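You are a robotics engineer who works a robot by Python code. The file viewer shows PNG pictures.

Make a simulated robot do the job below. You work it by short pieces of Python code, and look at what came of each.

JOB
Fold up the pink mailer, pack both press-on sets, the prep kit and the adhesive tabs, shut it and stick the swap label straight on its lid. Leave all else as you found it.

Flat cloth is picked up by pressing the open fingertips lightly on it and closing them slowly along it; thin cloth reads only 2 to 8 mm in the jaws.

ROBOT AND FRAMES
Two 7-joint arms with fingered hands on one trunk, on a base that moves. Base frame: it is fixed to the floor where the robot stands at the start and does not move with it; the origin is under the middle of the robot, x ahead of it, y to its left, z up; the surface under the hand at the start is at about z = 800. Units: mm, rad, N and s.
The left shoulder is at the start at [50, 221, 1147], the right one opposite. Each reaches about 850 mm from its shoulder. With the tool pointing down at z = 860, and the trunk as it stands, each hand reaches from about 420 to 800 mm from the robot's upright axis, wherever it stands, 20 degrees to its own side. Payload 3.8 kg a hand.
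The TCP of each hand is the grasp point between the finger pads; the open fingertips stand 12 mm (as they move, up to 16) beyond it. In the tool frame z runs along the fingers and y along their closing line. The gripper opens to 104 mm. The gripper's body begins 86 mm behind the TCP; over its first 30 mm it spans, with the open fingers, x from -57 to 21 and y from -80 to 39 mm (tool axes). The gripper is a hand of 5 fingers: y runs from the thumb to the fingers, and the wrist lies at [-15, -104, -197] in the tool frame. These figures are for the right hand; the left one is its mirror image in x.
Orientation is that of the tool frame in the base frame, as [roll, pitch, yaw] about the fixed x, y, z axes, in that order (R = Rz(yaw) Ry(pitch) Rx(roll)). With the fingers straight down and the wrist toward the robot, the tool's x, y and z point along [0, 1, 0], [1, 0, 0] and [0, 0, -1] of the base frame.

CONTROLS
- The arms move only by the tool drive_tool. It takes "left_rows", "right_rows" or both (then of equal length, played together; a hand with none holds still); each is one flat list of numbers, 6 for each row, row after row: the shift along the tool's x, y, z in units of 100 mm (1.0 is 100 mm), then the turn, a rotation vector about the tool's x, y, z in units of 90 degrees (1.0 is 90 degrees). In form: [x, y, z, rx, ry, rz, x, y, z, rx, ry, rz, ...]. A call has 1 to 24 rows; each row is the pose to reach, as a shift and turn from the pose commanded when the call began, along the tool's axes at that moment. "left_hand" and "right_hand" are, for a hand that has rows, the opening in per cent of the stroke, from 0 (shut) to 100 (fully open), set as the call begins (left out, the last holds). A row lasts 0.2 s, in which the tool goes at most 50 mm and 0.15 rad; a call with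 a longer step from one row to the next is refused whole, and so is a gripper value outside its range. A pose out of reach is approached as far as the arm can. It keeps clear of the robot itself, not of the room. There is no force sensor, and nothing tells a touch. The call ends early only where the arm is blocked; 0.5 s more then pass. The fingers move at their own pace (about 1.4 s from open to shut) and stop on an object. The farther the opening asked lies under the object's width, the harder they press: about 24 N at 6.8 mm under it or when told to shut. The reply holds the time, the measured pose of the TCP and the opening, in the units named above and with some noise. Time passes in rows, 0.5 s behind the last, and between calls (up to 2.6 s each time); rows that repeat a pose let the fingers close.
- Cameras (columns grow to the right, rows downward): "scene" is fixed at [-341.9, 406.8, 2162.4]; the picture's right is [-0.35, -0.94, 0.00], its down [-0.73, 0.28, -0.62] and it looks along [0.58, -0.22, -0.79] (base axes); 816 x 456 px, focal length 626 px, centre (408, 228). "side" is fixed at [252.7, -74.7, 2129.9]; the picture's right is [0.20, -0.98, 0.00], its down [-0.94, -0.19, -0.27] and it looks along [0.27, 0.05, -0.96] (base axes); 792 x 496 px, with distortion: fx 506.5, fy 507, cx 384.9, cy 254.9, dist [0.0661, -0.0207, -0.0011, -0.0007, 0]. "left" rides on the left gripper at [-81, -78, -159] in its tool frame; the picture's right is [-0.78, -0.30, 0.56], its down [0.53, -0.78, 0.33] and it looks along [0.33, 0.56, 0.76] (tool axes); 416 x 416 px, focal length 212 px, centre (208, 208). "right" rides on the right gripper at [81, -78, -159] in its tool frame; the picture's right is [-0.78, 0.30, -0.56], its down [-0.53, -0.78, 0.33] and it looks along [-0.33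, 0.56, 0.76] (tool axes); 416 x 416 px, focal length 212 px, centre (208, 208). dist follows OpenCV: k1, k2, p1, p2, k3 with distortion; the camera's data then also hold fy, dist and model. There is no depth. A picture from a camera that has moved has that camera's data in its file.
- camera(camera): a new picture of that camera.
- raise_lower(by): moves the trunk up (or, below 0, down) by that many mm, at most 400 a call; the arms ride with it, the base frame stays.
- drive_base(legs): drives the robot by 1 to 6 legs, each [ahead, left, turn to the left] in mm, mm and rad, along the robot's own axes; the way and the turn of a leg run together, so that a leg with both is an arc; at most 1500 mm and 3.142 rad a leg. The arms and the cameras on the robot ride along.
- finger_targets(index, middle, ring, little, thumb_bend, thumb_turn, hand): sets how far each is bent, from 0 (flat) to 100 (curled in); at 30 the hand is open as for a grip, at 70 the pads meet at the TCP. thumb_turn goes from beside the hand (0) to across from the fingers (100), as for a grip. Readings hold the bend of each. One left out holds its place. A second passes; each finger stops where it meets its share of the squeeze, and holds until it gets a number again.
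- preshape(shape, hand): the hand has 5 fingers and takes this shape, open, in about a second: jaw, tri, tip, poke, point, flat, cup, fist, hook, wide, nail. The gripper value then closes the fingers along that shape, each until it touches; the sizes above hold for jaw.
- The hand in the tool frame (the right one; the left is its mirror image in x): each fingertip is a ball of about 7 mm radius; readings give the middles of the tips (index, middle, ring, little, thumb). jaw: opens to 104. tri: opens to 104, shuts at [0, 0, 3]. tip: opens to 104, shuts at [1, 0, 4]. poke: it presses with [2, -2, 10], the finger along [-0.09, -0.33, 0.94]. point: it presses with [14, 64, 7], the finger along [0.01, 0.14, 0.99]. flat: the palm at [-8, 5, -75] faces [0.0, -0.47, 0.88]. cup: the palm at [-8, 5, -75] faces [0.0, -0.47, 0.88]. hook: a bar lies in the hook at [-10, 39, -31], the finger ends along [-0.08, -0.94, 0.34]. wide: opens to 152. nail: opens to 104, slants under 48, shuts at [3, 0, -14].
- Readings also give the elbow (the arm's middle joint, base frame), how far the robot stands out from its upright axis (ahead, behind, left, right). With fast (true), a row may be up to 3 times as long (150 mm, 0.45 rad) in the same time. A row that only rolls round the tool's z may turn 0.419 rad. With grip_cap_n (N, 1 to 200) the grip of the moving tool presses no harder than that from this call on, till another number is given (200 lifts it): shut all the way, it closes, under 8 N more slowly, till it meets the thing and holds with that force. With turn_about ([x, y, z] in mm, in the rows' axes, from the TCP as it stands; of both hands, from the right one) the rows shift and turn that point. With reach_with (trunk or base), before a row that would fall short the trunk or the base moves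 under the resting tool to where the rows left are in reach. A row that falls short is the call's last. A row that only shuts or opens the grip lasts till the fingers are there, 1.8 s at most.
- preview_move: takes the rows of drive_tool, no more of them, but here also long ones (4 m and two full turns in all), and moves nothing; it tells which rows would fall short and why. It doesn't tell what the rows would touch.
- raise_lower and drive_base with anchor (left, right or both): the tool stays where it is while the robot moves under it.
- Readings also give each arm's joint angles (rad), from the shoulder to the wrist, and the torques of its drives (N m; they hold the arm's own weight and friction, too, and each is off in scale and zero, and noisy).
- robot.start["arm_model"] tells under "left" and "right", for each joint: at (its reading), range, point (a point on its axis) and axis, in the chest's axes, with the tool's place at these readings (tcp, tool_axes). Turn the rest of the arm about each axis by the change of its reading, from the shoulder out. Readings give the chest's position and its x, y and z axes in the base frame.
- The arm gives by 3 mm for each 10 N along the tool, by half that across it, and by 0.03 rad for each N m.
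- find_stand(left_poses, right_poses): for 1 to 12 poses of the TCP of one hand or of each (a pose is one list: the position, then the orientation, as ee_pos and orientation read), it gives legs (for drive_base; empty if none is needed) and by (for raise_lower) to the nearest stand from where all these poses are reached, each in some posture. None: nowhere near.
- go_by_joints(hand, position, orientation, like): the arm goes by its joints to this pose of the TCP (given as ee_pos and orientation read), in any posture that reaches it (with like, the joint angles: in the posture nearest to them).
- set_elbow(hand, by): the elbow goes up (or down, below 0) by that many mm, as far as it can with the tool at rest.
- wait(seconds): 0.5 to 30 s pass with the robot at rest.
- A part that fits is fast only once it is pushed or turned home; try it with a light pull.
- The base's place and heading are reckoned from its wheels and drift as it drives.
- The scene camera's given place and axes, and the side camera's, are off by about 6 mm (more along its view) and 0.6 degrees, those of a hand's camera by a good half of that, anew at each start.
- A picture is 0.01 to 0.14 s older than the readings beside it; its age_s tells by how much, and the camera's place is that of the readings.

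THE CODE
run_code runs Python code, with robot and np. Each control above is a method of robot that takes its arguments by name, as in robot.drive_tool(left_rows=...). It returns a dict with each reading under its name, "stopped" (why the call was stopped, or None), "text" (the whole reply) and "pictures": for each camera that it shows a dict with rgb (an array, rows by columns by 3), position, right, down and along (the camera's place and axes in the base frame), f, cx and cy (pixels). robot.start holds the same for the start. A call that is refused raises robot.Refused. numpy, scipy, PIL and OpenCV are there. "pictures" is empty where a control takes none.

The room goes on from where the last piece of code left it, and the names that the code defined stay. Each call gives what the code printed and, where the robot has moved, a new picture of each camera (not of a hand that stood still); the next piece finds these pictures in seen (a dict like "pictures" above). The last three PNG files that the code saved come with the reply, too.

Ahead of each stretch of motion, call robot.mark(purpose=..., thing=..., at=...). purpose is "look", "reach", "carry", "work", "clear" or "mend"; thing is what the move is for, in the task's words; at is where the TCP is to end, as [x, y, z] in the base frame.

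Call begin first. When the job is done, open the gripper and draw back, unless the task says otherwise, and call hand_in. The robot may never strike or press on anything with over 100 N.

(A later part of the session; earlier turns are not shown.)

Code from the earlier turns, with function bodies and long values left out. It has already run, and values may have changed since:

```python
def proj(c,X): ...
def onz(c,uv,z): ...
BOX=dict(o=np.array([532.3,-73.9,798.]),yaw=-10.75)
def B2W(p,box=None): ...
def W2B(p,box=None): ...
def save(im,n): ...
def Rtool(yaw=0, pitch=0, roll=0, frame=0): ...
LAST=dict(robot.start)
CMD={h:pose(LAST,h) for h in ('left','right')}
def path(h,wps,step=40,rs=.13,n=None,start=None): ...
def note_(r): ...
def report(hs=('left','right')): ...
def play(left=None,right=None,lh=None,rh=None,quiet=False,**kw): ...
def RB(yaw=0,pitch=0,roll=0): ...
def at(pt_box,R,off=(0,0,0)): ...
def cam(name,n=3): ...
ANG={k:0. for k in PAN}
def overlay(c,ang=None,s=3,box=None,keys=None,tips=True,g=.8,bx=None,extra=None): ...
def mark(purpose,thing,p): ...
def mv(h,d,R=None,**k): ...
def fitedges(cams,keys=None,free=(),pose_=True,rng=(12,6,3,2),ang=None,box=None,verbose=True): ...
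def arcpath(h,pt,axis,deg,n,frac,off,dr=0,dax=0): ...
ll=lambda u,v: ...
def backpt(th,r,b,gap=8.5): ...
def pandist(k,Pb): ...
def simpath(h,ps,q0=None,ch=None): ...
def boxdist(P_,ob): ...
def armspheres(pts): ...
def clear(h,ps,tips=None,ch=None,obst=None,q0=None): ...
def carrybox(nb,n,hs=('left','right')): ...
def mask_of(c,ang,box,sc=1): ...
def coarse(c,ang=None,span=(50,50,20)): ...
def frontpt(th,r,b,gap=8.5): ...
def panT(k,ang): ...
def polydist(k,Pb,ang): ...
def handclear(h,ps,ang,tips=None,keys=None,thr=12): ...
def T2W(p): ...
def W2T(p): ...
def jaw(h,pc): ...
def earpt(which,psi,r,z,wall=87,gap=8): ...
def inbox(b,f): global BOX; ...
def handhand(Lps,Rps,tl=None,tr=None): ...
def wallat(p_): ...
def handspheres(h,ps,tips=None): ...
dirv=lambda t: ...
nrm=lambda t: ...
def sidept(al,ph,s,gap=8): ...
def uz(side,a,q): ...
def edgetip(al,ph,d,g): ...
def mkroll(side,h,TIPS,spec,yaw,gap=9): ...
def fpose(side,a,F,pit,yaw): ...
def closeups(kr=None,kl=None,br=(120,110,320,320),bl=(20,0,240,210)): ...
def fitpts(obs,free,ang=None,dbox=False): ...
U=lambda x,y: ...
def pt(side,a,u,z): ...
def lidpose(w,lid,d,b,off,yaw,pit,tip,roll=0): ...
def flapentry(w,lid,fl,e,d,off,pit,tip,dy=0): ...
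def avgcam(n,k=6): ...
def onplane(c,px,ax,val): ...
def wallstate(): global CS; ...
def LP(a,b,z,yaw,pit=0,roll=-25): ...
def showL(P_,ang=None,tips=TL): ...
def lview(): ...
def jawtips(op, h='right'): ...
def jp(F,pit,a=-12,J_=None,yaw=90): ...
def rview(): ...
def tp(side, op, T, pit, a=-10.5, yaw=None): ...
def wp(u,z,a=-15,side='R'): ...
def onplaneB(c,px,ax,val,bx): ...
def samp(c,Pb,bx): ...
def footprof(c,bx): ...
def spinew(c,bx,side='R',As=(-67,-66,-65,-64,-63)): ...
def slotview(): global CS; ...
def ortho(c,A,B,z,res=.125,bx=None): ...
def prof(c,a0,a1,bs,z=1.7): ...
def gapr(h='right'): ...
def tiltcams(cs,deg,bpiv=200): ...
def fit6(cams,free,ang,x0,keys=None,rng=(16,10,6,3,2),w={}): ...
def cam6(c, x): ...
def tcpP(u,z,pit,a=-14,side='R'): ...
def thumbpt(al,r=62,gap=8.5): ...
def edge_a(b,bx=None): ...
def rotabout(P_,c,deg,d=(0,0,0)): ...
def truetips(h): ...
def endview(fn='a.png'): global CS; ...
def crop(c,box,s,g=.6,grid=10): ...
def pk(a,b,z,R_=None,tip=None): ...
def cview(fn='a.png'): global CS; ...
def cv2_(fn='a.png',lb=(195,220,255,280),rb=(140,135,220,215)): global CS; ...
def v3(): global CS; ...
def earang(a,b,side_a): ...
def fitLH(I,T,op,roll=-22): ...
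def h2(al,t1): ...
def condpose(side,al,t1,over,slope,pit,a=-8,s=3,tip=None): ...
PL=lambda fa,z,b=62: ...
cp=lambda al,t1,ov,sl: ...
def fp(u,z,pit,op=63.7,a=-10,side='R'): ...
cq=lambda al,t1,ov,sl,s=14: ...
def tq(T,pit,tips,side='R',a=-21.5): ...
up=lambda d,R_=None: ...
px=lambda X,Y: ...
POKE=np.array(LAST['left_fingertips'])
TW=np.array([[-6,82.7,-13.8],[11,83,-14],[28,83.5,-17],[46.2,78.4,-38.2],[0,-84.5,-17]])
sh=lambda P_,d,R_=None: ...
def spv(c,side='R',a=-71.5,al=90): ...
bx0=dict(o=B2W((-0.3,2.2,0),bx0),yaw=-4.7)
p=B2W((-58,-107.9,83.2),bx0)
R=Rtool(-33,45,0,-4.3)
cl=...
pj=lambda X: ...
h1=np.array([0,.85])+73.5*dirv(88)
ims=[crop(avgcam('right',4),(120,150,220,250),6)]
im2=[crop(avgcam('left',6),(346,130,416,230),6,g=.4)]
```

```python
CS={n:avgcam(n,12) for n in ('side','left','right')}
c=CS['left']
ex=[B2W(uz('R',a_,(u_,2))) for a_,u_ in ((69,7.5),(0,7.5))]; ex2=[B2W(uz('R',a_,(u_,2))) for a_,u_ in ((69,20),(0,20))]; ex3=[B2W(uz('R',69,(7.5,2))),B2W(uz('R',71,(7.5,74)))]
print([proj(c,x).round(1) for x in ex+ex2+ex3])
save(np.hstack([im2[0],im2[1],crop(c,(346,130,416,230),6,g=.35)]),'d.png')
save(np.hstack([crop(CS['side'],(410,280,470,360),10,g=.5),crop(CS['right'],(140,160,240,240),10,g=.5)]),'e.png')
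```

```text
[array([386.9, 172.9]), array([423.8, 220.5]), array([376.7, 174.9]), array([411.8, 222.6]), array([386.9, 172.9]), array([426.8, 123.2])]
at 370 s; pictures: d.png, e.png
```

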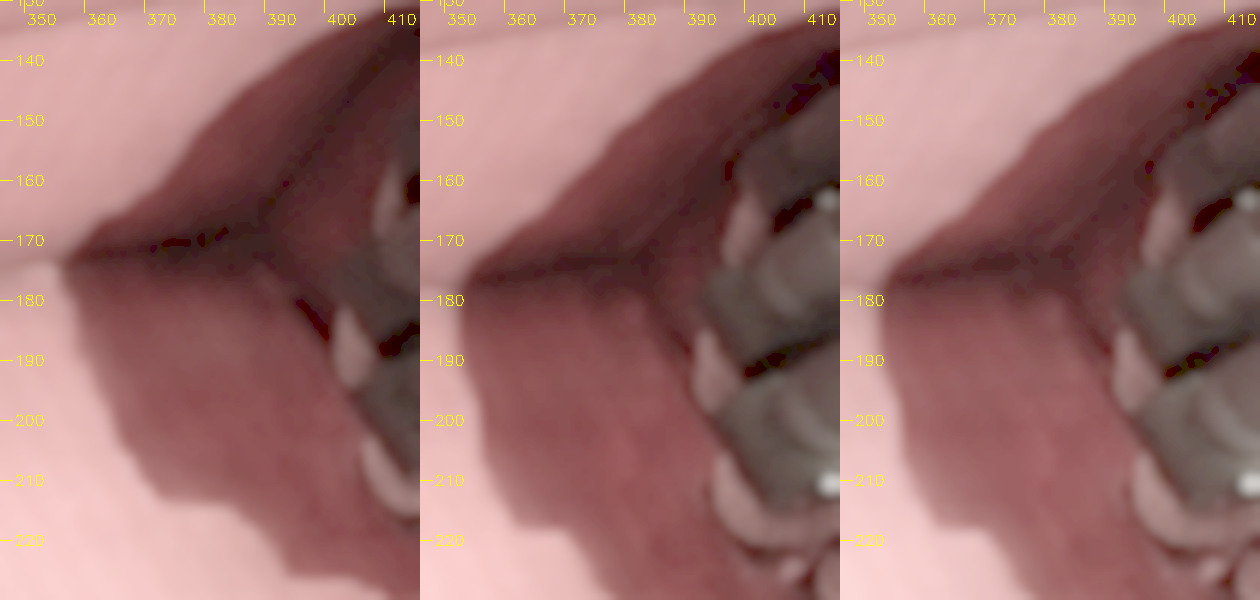

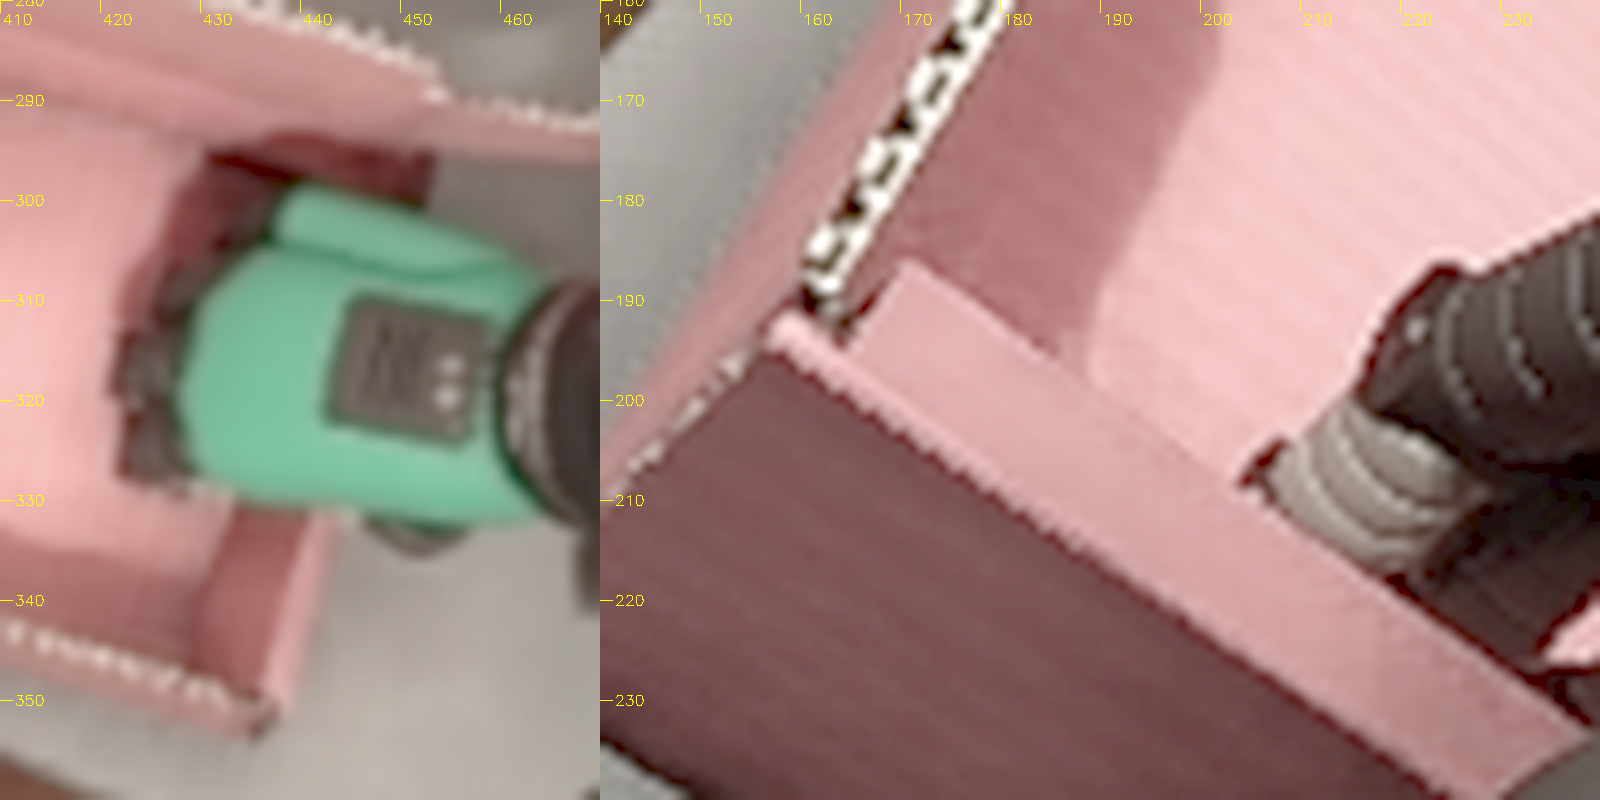

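```python
RP=RB(-33,45,0)
P0=CMD['left']
L1=path('left',[sh(P0,(2,22,2))+(12,),sh(P0,(0,72,10)),sh(P0,(-30,75,62)),at((-70,120,150),RB(0,5,-15))],step=38)
L2=path('left',[at((-80,10,140),RB(-15,22,-5)),pk(-78,-95,112),pk(-68,-110,96)],step=40,start=L1[-1])
for P_ in L1: print('L1',W2B(P_[0]).round(0),handclear('left',P_,ANG,TW,thr=8))
for P_ in L2: print('L2',W2B(P_[0]).round(0),handclear('left',P_,ANG,POKE,thr=8),handhand([P_],[CMD['right']],tl=POKE))
mark('reach','pink mailer (top of the right wall)',L2[-1])
play(left=L1,right=mv('right',(0,-1,0),n=1),lh=100,quiet=True)
note_(robot.preshape(shape='poke',hand='left')); note_(robot.finger_targets(thumb_bend=40,thumb_turn=100,hand='left'))
play(left=L2,right=path('right',[wp(14,22,-10)],n=3),rh=24)
CS={n:avgcam(n,4) for n in ('side','scene','left','right')}
nb,na=fitedges([CS['side'],CS['scene']],free=['front','back','lid','beL'],rng=(10,8,6,4,3,2),ang={**ANG,'back':87,'lid':8,'beL':40,'front':86})
print('right wall centre',W2B(B2W((0,-118.5,0),nb)).round(1))
save(np.hstack([overlay(CS['left'],na,s=3.5,box=(70,140,330,400),bx=nb,g=.6),crop(CS['right'],(100,110,260,270),910/160)[:910]]),'a.png')
```

```text
L1 [-10. 130.  58.] {'flL': (5.7, 19)}
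L1 [ -9. 146.  60.] {}
L1 [-11. 183.  66.] {}
L1 [-26. 192.  93.] {}
L1 [-44. 186. 122.] {}
L1 [-57. 153. 136.] {}
L1 [-70. 120. 150.] {}
L2 [-73.  86. 147.] {} 153
L2 [-76.  52. 144.] {} 124
L2 [-79.  18. 141.] {} 96
L2 [-80.  -9. 135.] {} 74
L2 [-80. -34. 129.] {} 57
L2 [-79. -58. 122.] {} 44
L2 [-79. -83. 116.] {} 38
L2 [ -69. -107.   98.] {} 27
["left joints allow a turn about the tool's z of: [4.189, -1.571]", "right joints allow a turn about the tool's z of: [2.793, -2.443]"]
["left joints allow a turn about the tool's z of: [2.793, -1.396]", "right joints allow a turn about the tool's z of: [1.222, -2.443]"]
left box [ -72.2 -107.2   97.7] err(box ax) [-3.1  0.1  0. ] rot [ 0.2 -0.  -0.2] open 33.8 q [ 0.92  0.39 -1.56  2.1  -0.55 -1.03  1.36] tq [9.16, -0.9, 3.87, 6.21, -0.97, 0.15, 0.29]
   tips box [[-70.1, -111.0, 97.0], [-98.0, -80.3, 128.0], [-94.9, -62.8, 132.5], [-94.2, -49.2, 135.2], [-98.0, -89.1, 63.0]] bend [71.0, 93.0, 95.0, 96.0, 41.0, 99.0]
right box [  -9.7 -105.3   21.3] err(box ax) [ 0.3 -0.8 -0.7] rot [0.1 0.2 0.1] open 37.7 q [ 0.59  0.72 -0.46  1.76  1.38 -1.46 -0.96] tq [9.71, 4.78, 7.16, 4.08, 0.64, 0.37, -0.1]
   tips box [[-16.4, -80.0, 17.8], [1.6, -79.4, 17.2], [17.9, -79.7, 21.0], [32.2, -77.6, 32.8], [-9.0, -131.4, 18.3]] bend [56.0, 56.0, 56.0, 56.0, 55.0, 100.0]
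fit [482.8 -64.3 798. ] -6.28 {'front': np.float64(81.4), 'back': np.float64(85.1), 'lid': np.float64(6.0), 'beL': np.float64(36.4)} n [180, 203] med 0.23
right wall centre [  -0.5 -118.8    0. ]
at 377 s; pictures: scene, right, left, side, a.png
```

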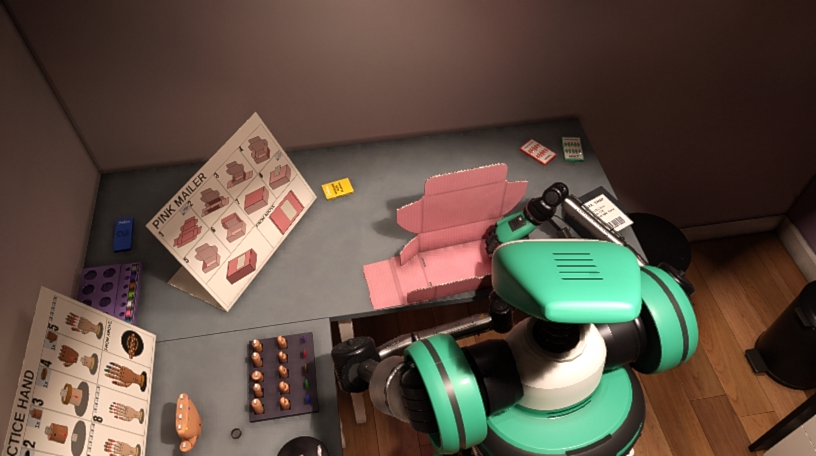

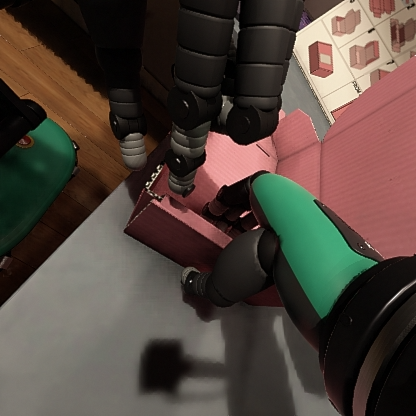

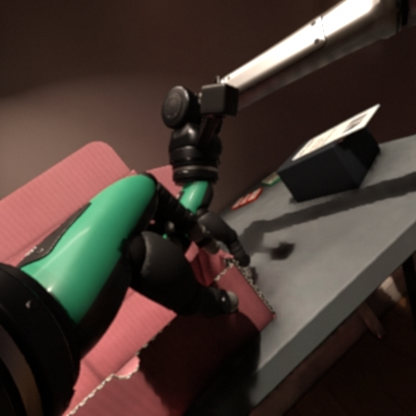

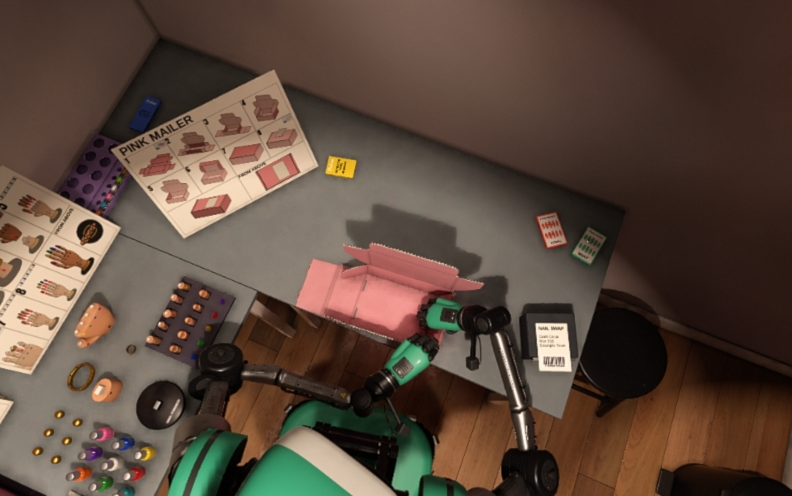

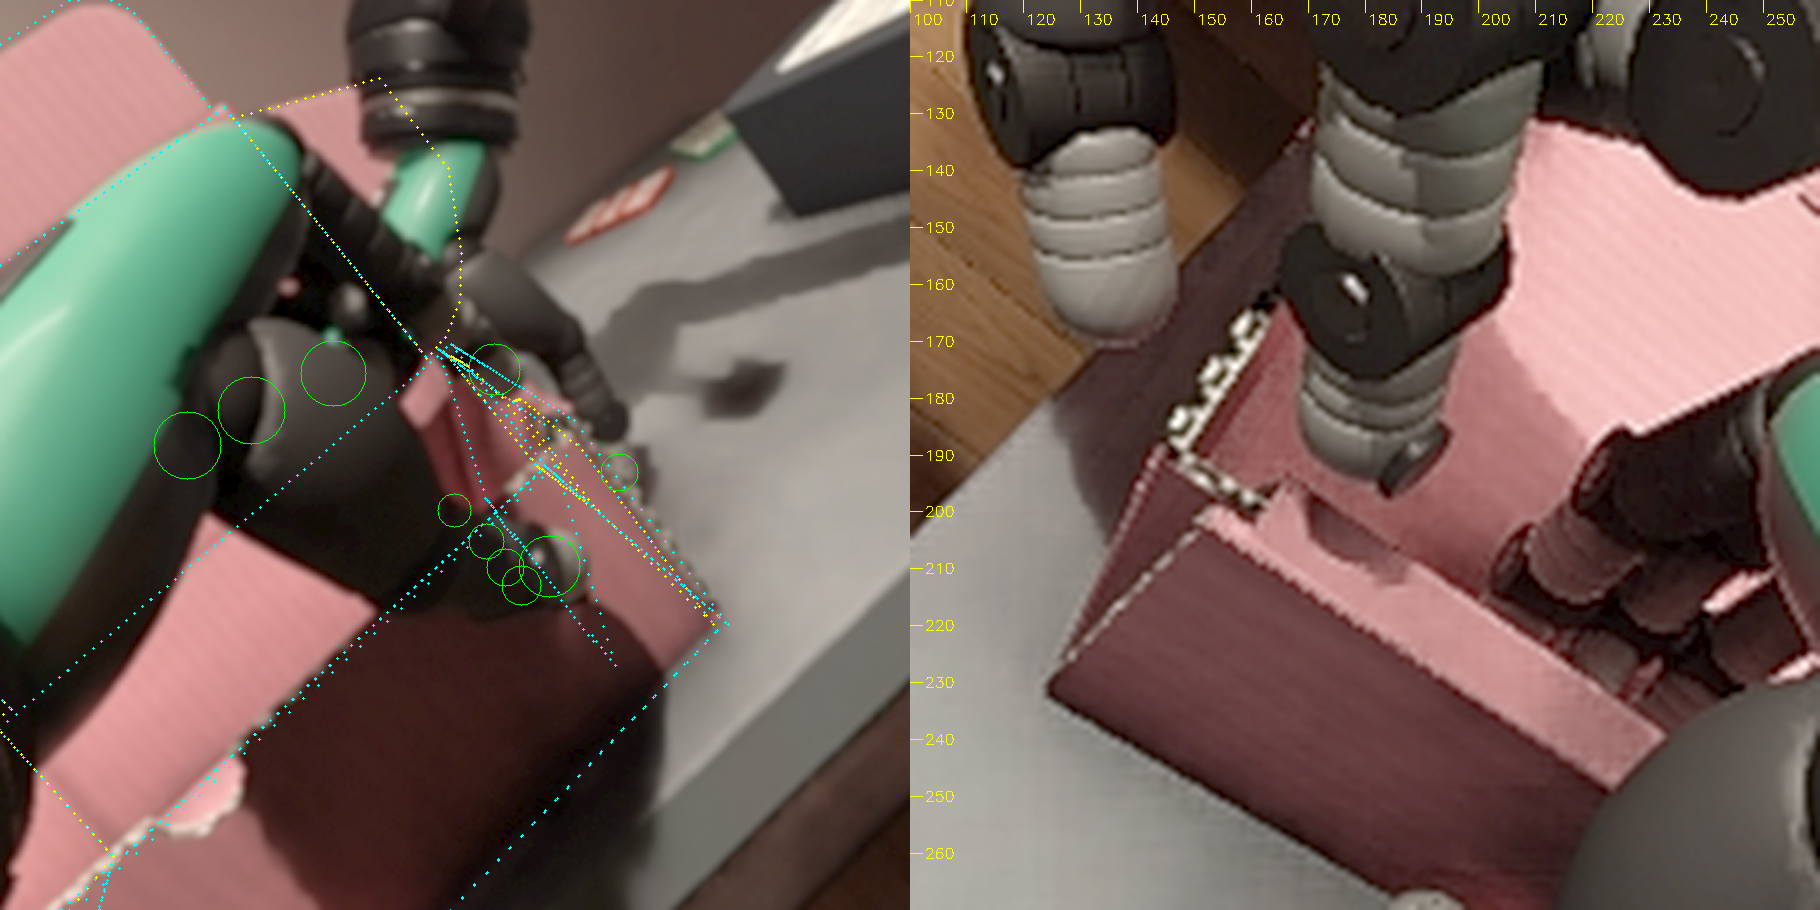

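```python
BOX.update(o=nb['o'].copy(),yaw=-6.0); ANG.update(na)
c=CS['right']; s_=910/160
px=lambda X,Y:((X-910)/s_+100,Y/s_+110)
for nm,(X,Y),z in [('spine inner front',(1287,480),75.8),('outer top front',(1200,518),74.5),('spine inner mid',(1660,733),75.8),('outer top mid',(1500,720),74.5),('base corner',(1047,690),0.5),('base mid',(1300,850),0.5),('front top corner',(1172,445),74)]:
    print(nm,W2B(onz(c,px(X,Y),798+z)).round(1))
POKE=np.array(LAST['left_fingertips']); report()
```

```text
spine inner front [ -71.8 -112.6   75.8]
outer top front [ -77.1 -121.3   74.5]
spine inner mid [ -19.1 -112.3   75.8]
outer top mid [ -38.5 -121.9   74.5]
base corner [ -75.4 -118.2    0.5]
base mid [ -29.2 -120.2    0.5]
front top corner [ -83.2 -115.7   74. ]
left box [ -72.5 -108.5   97.7] err(box ax) [-3.1  0.1  0. ] rot [ 0.2 -0.  -0.2] open 33.8 q [ 0.92  0.39 -1.56  2.1  -0.55 -1.03  1.36] tq [9.16, -0.9, 3.87, 6.21, -0.97, 0.15, 0.29]
   tips box [[-70.3, -112.2, 97.0], [-98.9, -82.1, 128.0], [-96.2, -64.6, 132.5], [-95.8, -51.0, 135.2], [-98.7, -91.0, 63.0]] bend [71.0, 93.0, 95.0, 96.0, 41.0, 99.0]
right box [ -10.  -105.2   21.3] err(box ax) [ 0.4 -0.8 -0.7] rot [0.1 0.2 0.1] open 37.7 q [ 0.59  0.72 -0.46  1.76  1.38 -1.46 -0.96] tq [9.71, 4.78, 7.16, 4.08, 0.64, 0.37, -0.1]
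   tips box [[-17.4, -80.0, 17.8], [0.6, -79.0, 17.2], [16.9, -79.0, 21.0], [31.2, -76.5, 32.8], [-8.8, -131.2, 18.3]] bend [56.0, 56.0, 56.0, 56.0, 55.0, 100.0]
at 377 s; pictures: none, as the robot has not moved
```

```python
def lv(c=None,box=(200,225,250,275),s=12): return crop(c or avgcam('left',6),box,s)
def spl(c,side='R',al=90,a=-70):
    h1=np.array([0,.85])+73.5*dirv(al); pj=lambda X: np.round(proj(c,B2W(X)),1)
    o=pj(uz(side,-74,h1+.85*nrm(al))); print('outer top front',o,'inner corner rel',{t1:(pj(uz(side,a,h1+.85*nrm(al+t1)+6.8*dirv(al+t1)))-o).round(1).tolist() for t1 in (65,78,90,105)})
mark('work','pink mailer (press the top of the right wall)',pk(-54,-110,72))
play(left=path('left',[pk(-58,-111.3,91),pk(-53.5,-111.3,87)],step=6),quiet=True)
ims=[lv()]; spl(cam('left'))
play(left=path('left',[pk(-53.5,-111.3,80),pk(-53,-110.8,73)],step=4)); ims.append(lv())
play(left=path('left',[pk(-52.5,-107,71.5)],n=4)); ims.append(lv()); report(['right'])
save(np.hstack(ims),'a.png'); save(crop(avgcam('right',4),(130,150,230,250),9),'b.png')
```

```text
["left joints allow a turn about the tool's z of: [5.934, -1.396]"]
outer top front [235.6 255.5] inner corner rel {65: [-10.1, 1.1], 78: [-9.7, 2.9], 90: [-9.0, 4.4], 105: [-7.7, 5.9]}
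["left joints allow a turn about the tool's z of: [5.76, -1.396]"]
left box [ -57.9 -107.6   81.5] err(box ax) [-2.7 -0.5  7.8] rot [-0.6 -0.4 -0.1] open 37.4 q [ 0.91  0.4  -1.56  2.03 -0.6  -0.96  1.42] tq [6.65, 1.24, 1.45, 1.1, 0.37, -0.73, 0.02]
   tips box [[-51.5, -112.4, 82.1], [-84.6, -80.9, 111.2], [-82.0, -63.3, 115.5], [-81.7, -49.6, 118.0], [-79.5, -85.1, 46.4]] bend [67.0, 93.0, 95.0, 96.0, 42.0, 100.0]
["left joints allow a turn about the tool's z of: [5.76, -1.396]"]
left box [ -57.1 -106.5   80.8] err(box ax) [-2.4 -3.2  8.6] rot [-0.7 -0.5 -0.2] open 38.4 q [ 0.91  0.41 -1.56  2.03 -0.61 -0.95  1.43] tq [6.48, 2.57, 1.02, 0.99, 0.53, -1.03, 0.07]
   tips box [[-50.1, -111.8, 81.8], [-83.8, -79.7, 110.4], [-81.2, -62.1, 114.7], [-80.8, -48.4, 117.2], [-80.9, -89.0, 45.4]] bend [66.0, 93.0, 95.0, 96.0, 42.0, 100.0]
right box [ -11.3 -103.9   22.4] err(box ax) [-1.   0.5  0.4] rot [0.  0.1 0.1] open 36.7 q [ 0.6   0.72 -0.46  1.76  1.38 -1.46 -0.96] tq [10.04, 3.74, 6.96, 4.77, 0.96, 0.57, -0.06]
   tips box [[-18.1, -79.0, 18.2], [-0.7, -77.7, 18.3], [15.6, -77.7, 22.2], [29.9, -75.2, 34.0], [-11.5, -129.8, 19.8]] bend [56.0, 56.0, 56.0, 56.0, 56.0, 100.0]
at 381 s; pictures: scene, left, side, a.png, b.png
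```

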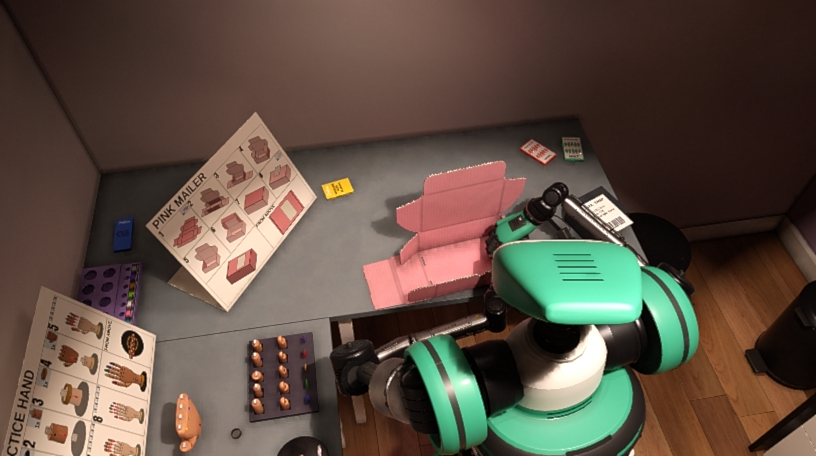

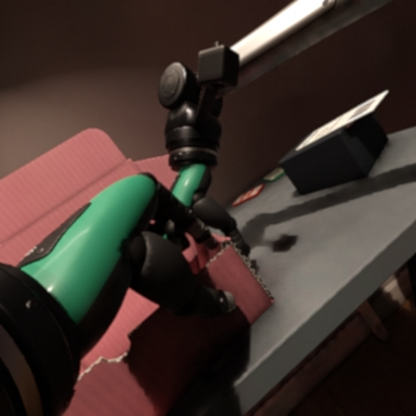

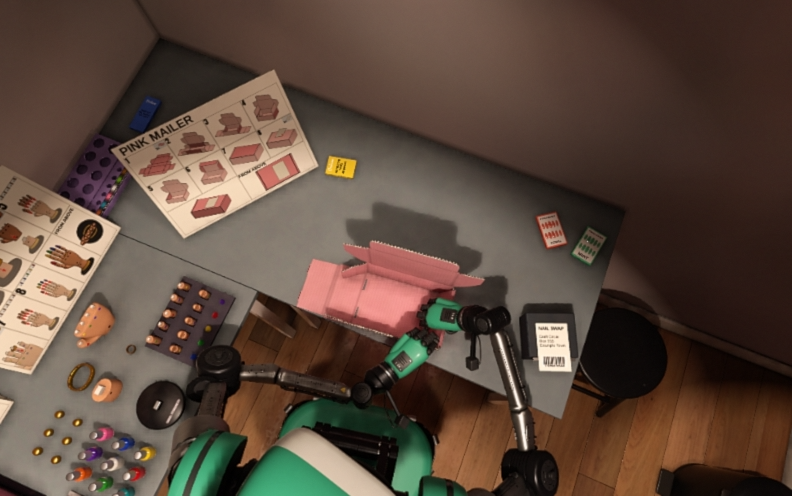

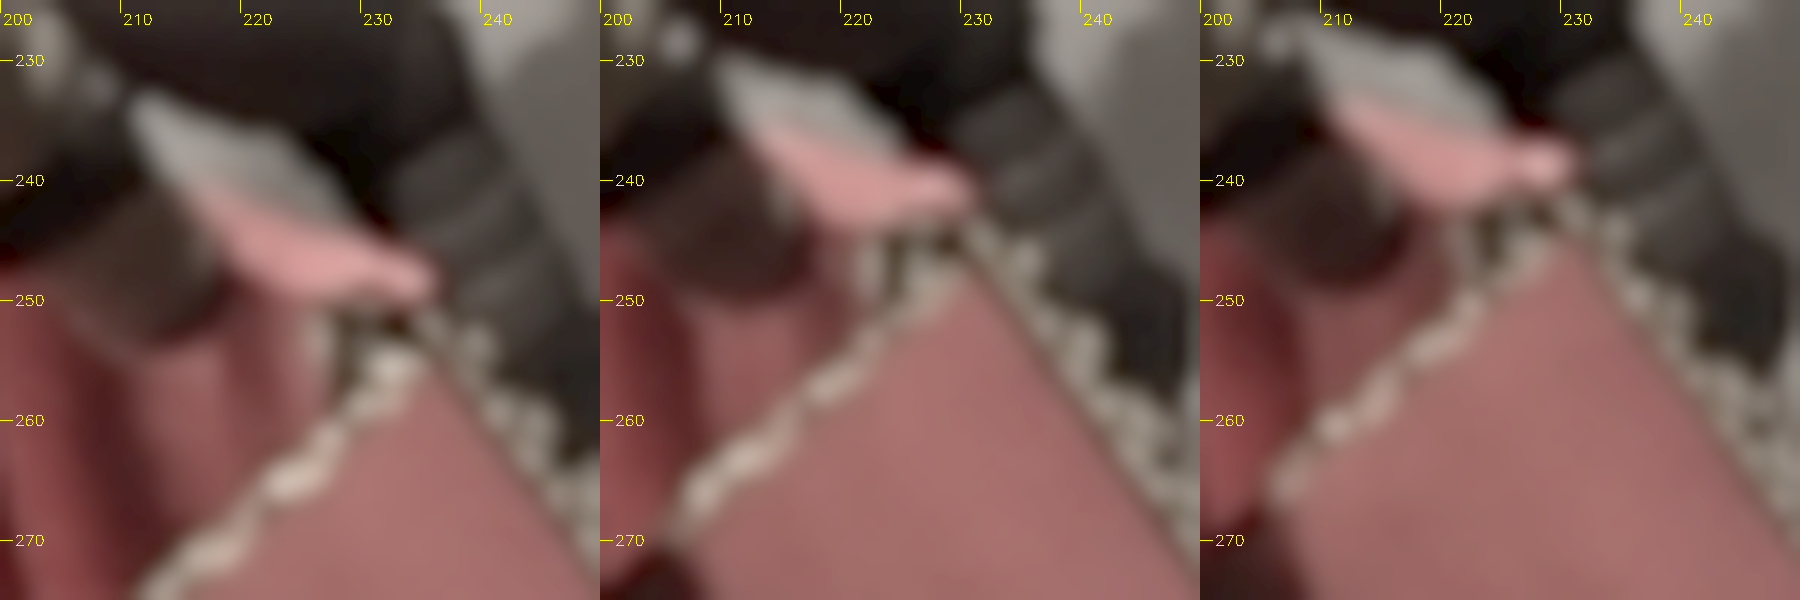

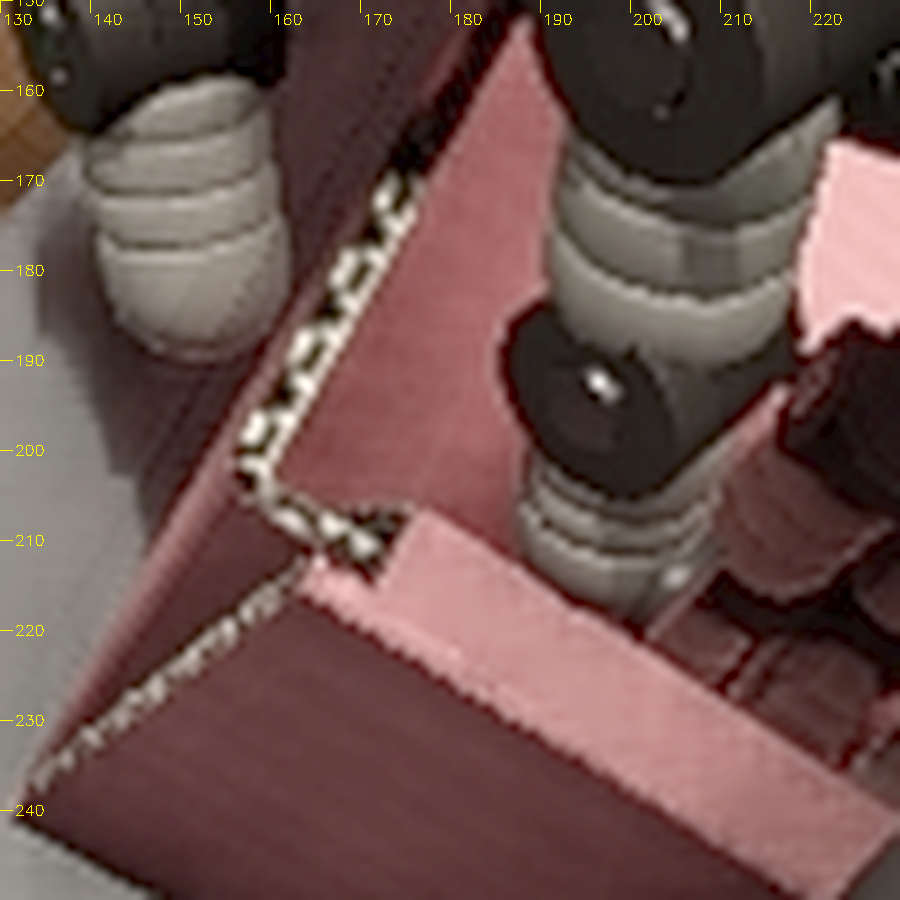

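```python
CS={n:avgcam(n,5) for n in ('side','scene','left','right')}
c=CS['right']; px=lambda X,Y:(X/9+130,Y/9+150)
for nm,(X,Y),z in [('spine inner front',(420,510),75.2),('outer top front',(297,585),74.5),('spine inner mid',(890,822),75.2),('outer top mid',(700,835),74.5),('base corner',(12,820),0.5),('front top corner',(245,480),74),('index tip',(620,570),82),('thumb tip',(190,270),45)]:
    print(nm,W2B(onz(c,px(X,Y),798+z)).round(1))
nb,na=fitedges([CS['side'],CS['scene']],free=['front','back','lid','beL'],rng=(14,10,8,6,4,3,2),box=dict(o=B2W((5,-2,0)),yaw=-5))
print('right wall centre',W2B(B2W((0,-118.5,0),nb)).round(1))
save(overlay(CS['side'],na,s=5,box=(280,220,520,390),bx=nb),'a.png')
save(overlay(CS['right'],na,s=4,box=(90,90,320,320),bx=nb,g=.6),'b.png')
```

```text
spine inner front [ -63.  -114.7   75.2]
outer top front [ -67.6 -124.1   74.5]
spine inner mid [ -20.6 -114.3   75.2]
outer top mid [ -34.6 -123.4   74.5]
base corner [ -66.3 -122.     0.5]
front top corner [ -73.8 -119.5   74. ]
index tip [ -50.7 -114.    82. ]
thumb tip [-82.7 -89.1  45. ]
fit [489.1 -65.8 798. ] -4.9 {'front': np.float64(81.7), 'back': np.float64(84.7), 'lid': np.float64(6.4), 'beL': np.float64(36.2)} n [184, 210] med 0.25
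right wall centre [   8.6 -119.3    0. ]
at 381 s; pictures: a.png, b.png
```

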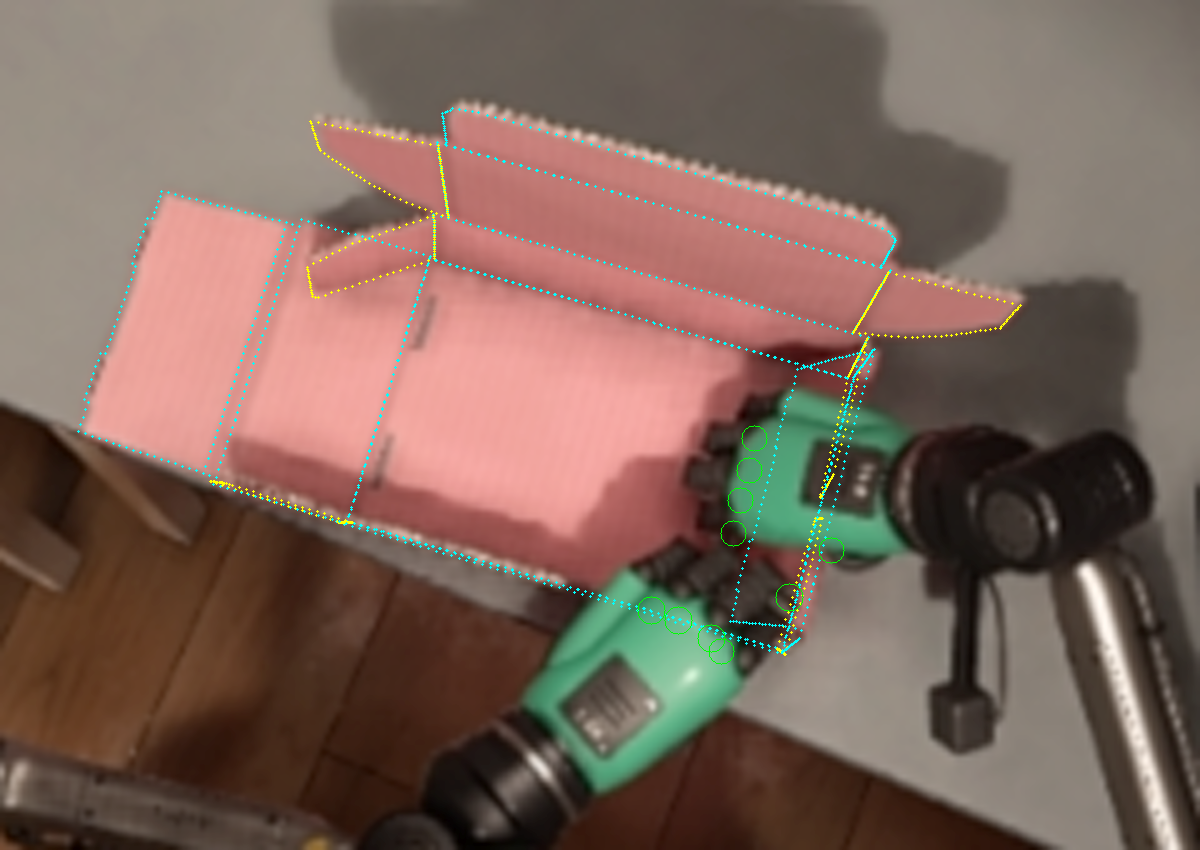

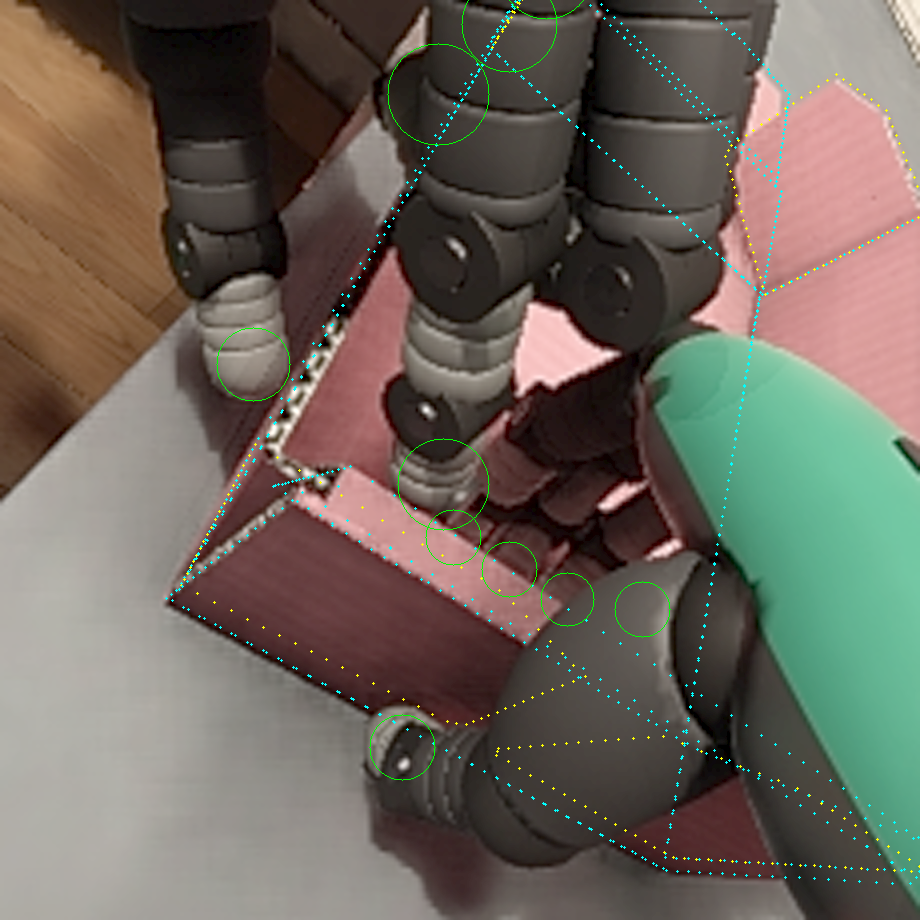

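```python
BOX.update(o=nb['o'].copy(),yaw=-4.9); BOX['o']=B2W((0,-1.2,0)); ANG.update(na); RP=CMD['left'][1]
print('right cmd',W2B(CMD['right'][0]).round(1),'left tip cmd',W2B(CMD['left'][0]+RP@POKE[0]).round(1))
aR=W2B(CMD['right'][0])[0]
mark('work','pink mailer (right inner wall into its slots)',wp(5,19,aR))
play(left=path('left',[pk(-61.5,-108,80),pk(-62,-111.5,89)],n=3),quiet=True)
play(right=path('right',[(wp(6,19.5,aR)[0],CMD['right'][1])],n=4),rh=11.3); gapr()
CS={n:avgcam(n,5) for n in ('side','scene','left','right')}
nb,na=fitedges([CS['side'],CS['scene']],free=['front','back','lid','beL'],rng=(8,6,4,3,2))
print('right wall centre',W2B(B2W((0,-118.5,0),nb)).round(1)); report(['left'])
save(np.hstack([crop(CS['right'],(130,140,230,240),9),lv(CS['left'],s=18)]),'a.png')
```

```text
right cmd [ -18.7 -102.    22. ] left tip cmd [ -60.9 -103.8   71.5]
["left joints allow a turn about the tool's z of: [5.934, -1.396]"]
["right joints allow a turn about the tool's z of: [1.396, -2.443]"]
right box [ -18.3 -111.2   19.7] err(box ax) [0.5 1.3 0.2] rot [0.2 0.2 0.1] open 16.8 q [ 0.58  0.74 -0.44  1.76  1.4  -1.46 -0.98] tq [9.11, 5.67, 7.26, 3.87, 0.39, 0.17, -0.18]
   tips box [[-24.7, -99.7, 16.3], [-6.9, -98.1, 18.4], [10.5, -96.5, 20.5], [24.2, -97.9, 31.4], [-19.6, -118.9, 20.0]] bend [67.0, 66.0, 65.0, 67.0, 65.0, 100.0]
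gaps [4.8 6.3 7.8] open 16.8
fit [495.4 -58.3 798. ] -4.59 {'front': np.float64(82.1), 'back': np.float64(84.1), 'lid': np.float64(7.6), 'beL': np.float64(37.2)} n [172, 216] med 0.21
right wall centre [   6.3 -109.3    0. ]
left box [ -64.1 -107.7   90.1] err(box ax) [-0.   0.1  0.4] rot [-0.1  0.   0.2] open 33.0 q [ 0.94  0.38 -1.56  2.04 -0.55 -0.99  1.4 ] tq [9.51, -1.42, 4.52, 5.77, -1.0, 0.04, 0.24]
   tips box [[-62.2, -111.3, 88.7], [-90.2, -80.9, 120.3], [-87.3, -63.4, 124.7], [-86.7, -49.7, 127.3], [-83.6, -82.3, 57.3]] bend [70.0, 93.0, 95.0, 96.0, 44.0, 100.0]
at 384 s; pictures: scene, right, left, side, a.png
```

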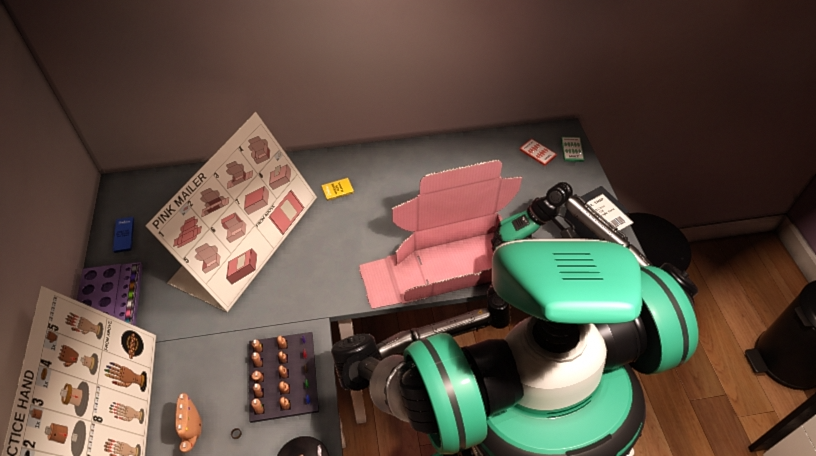

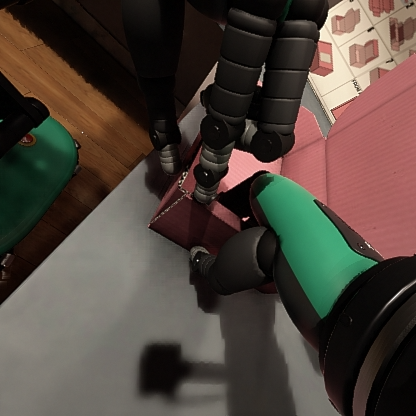

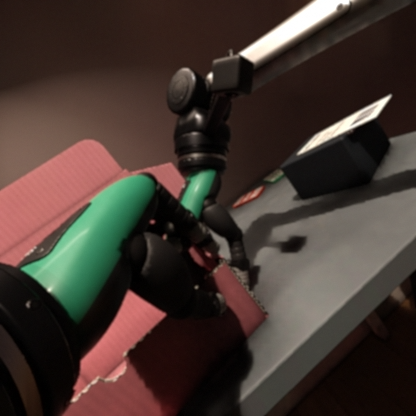

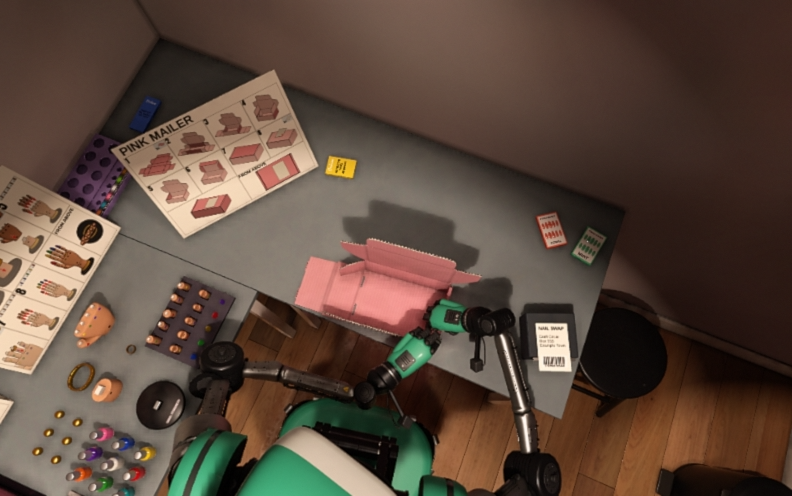

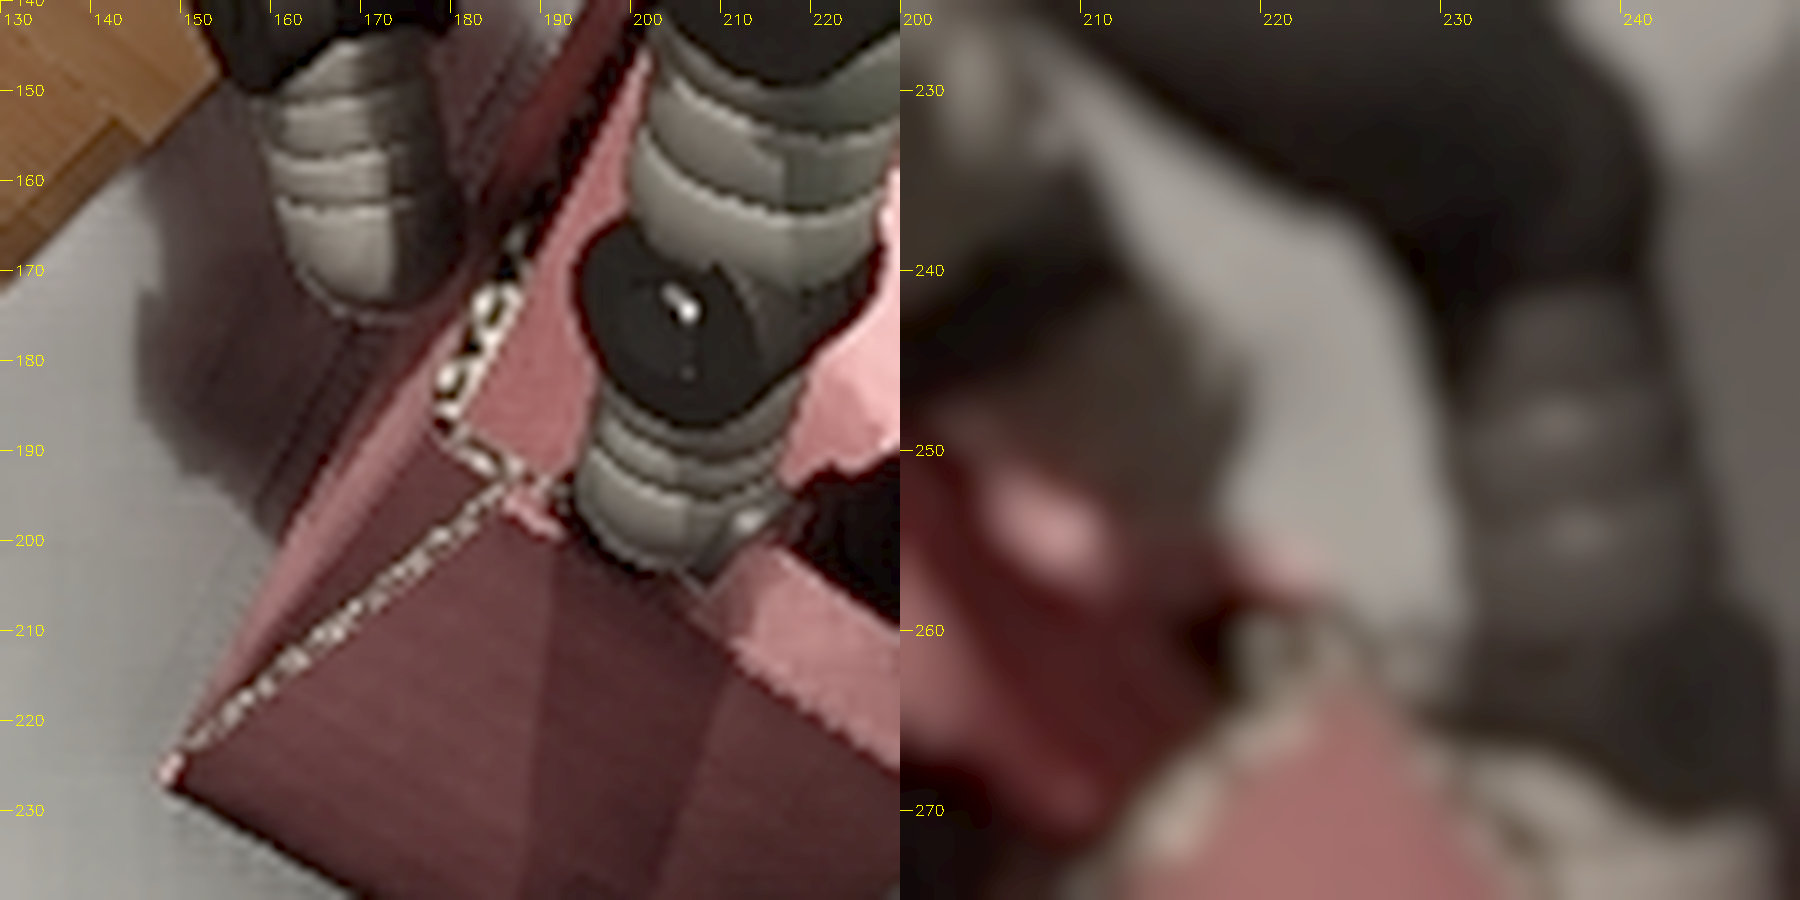

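```python
BOX.update(o=nb['o'].copy(),yaw=nb['yaw']); BOX['o']=B2W((0,-1.2,0)); ANG.update(na); ANG.update(outR=90,spR=75,inR=100)
report(); print(LAST['right_fingertips'], W2B(truetips('right')).round(1), W2B(truetips('left')).round(1))
c=CS['right']; px=lambda X,Y:(X/9+130,Y/9+140)
for nm,(X,Y),z in [('outer top front',(497,505),74.5),('spine inner mid',(890,625),76.5),('outer top mid',(850,740),74.5),('base corner',(163,790),0.5),('base mid',(340,893),0.5),('front top corner',(440,420),74)]:
    print(nm,W2B(onz(c,px(X,Y),798+z)).round(1))
save(np.hstack([overlay(CS['right'],s=6,box=(130,140,280,290),g=.6,keys=['outR','front']),overlay(CS['left'],s=6,box=(150,190,300,340),g=.6,keys=['outR','front'])]),'b.png')
save(crop(avgcam('side',10),(400,270,480,360),10,g=.5),'a.png')
```

```text
left box [ -70.4 -115.3   90.1] err(box ax) [-0.   0.1  0.4] rot [-0.1  0.   0.2] open 33.0 q [ 0.94  0.38 -1.56  2.04 -0.55 -0.99  1.4 ] tq [9.51, -1.42, 4.52, 5.77, -1.0, 0.04, 0.24]
   tips box [[-68.6, -118.9, 88.7], [-96.4, -88.3, 120.3], [-93.4, -70.8, 124.7], [-92.7, -57.2, 127.3], [-89.8, -89.8, 57.3]] bend [70.0, 93.0, 95.0, 96.0, 44.0, 100.0]
right box [ -24.6 -119.    19.7] err(box ax) [0.5 1.3 0.2] rot [0.2 0.2 0.1] open 16.8 q [ 0.58  0.74 -0.44  1.76  1.4  -1.46 -0.98] tq [9.11, 5.67, 7.26, 3.87, 0.39, 0.17, -0.18]
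   tips box [[-31.0, -107.5, 16.3], [-13.2, -106.0, 18.4], [4.2, -104.5, 20.5], [17.9, -105.9, 31.4], [-26.0, -126.7, 20.0]] bend [67.0, 66.0, 65.0, 67.0, 65.0, 100.0]
[[6.4, 11.5, 3.5], [-11.4, 13.0, 1.3], [-28.8, 14.5, -0.9], [-42.5, 13.1, -11.8], [1.4, -7.7, -0.3]] [[ -30.8 -108.3   16. ]
 [ -13.8 -106.9   17. ]
 [   3.1 -105.6   20. ]
 [  17.2 -106.5   31. ]
 [ -25.3 -126.9   19. ]] [[ -68.  -119.3   90. ]
 [ -95.6  -88.4  121. ]
 [ -93.   -70.2  124. ]
 [ -92.1  -57.   128. ]
 [ -89.5  -88.9   57. ]]
outer top front [ -74.7 -118.6   74.5]
spine inner mid [ -42.3 -108.4   76.5]
outer top mid [ -41.6 -118.4   74.5]
base corner [ -73.4 -118.3    0.5]
base mid [ -52.1 -118.4    0.5]
front top corner [ -81.  -114.9   74. ]
at 384 s; pictures: scene, side, b.png, a.png
```

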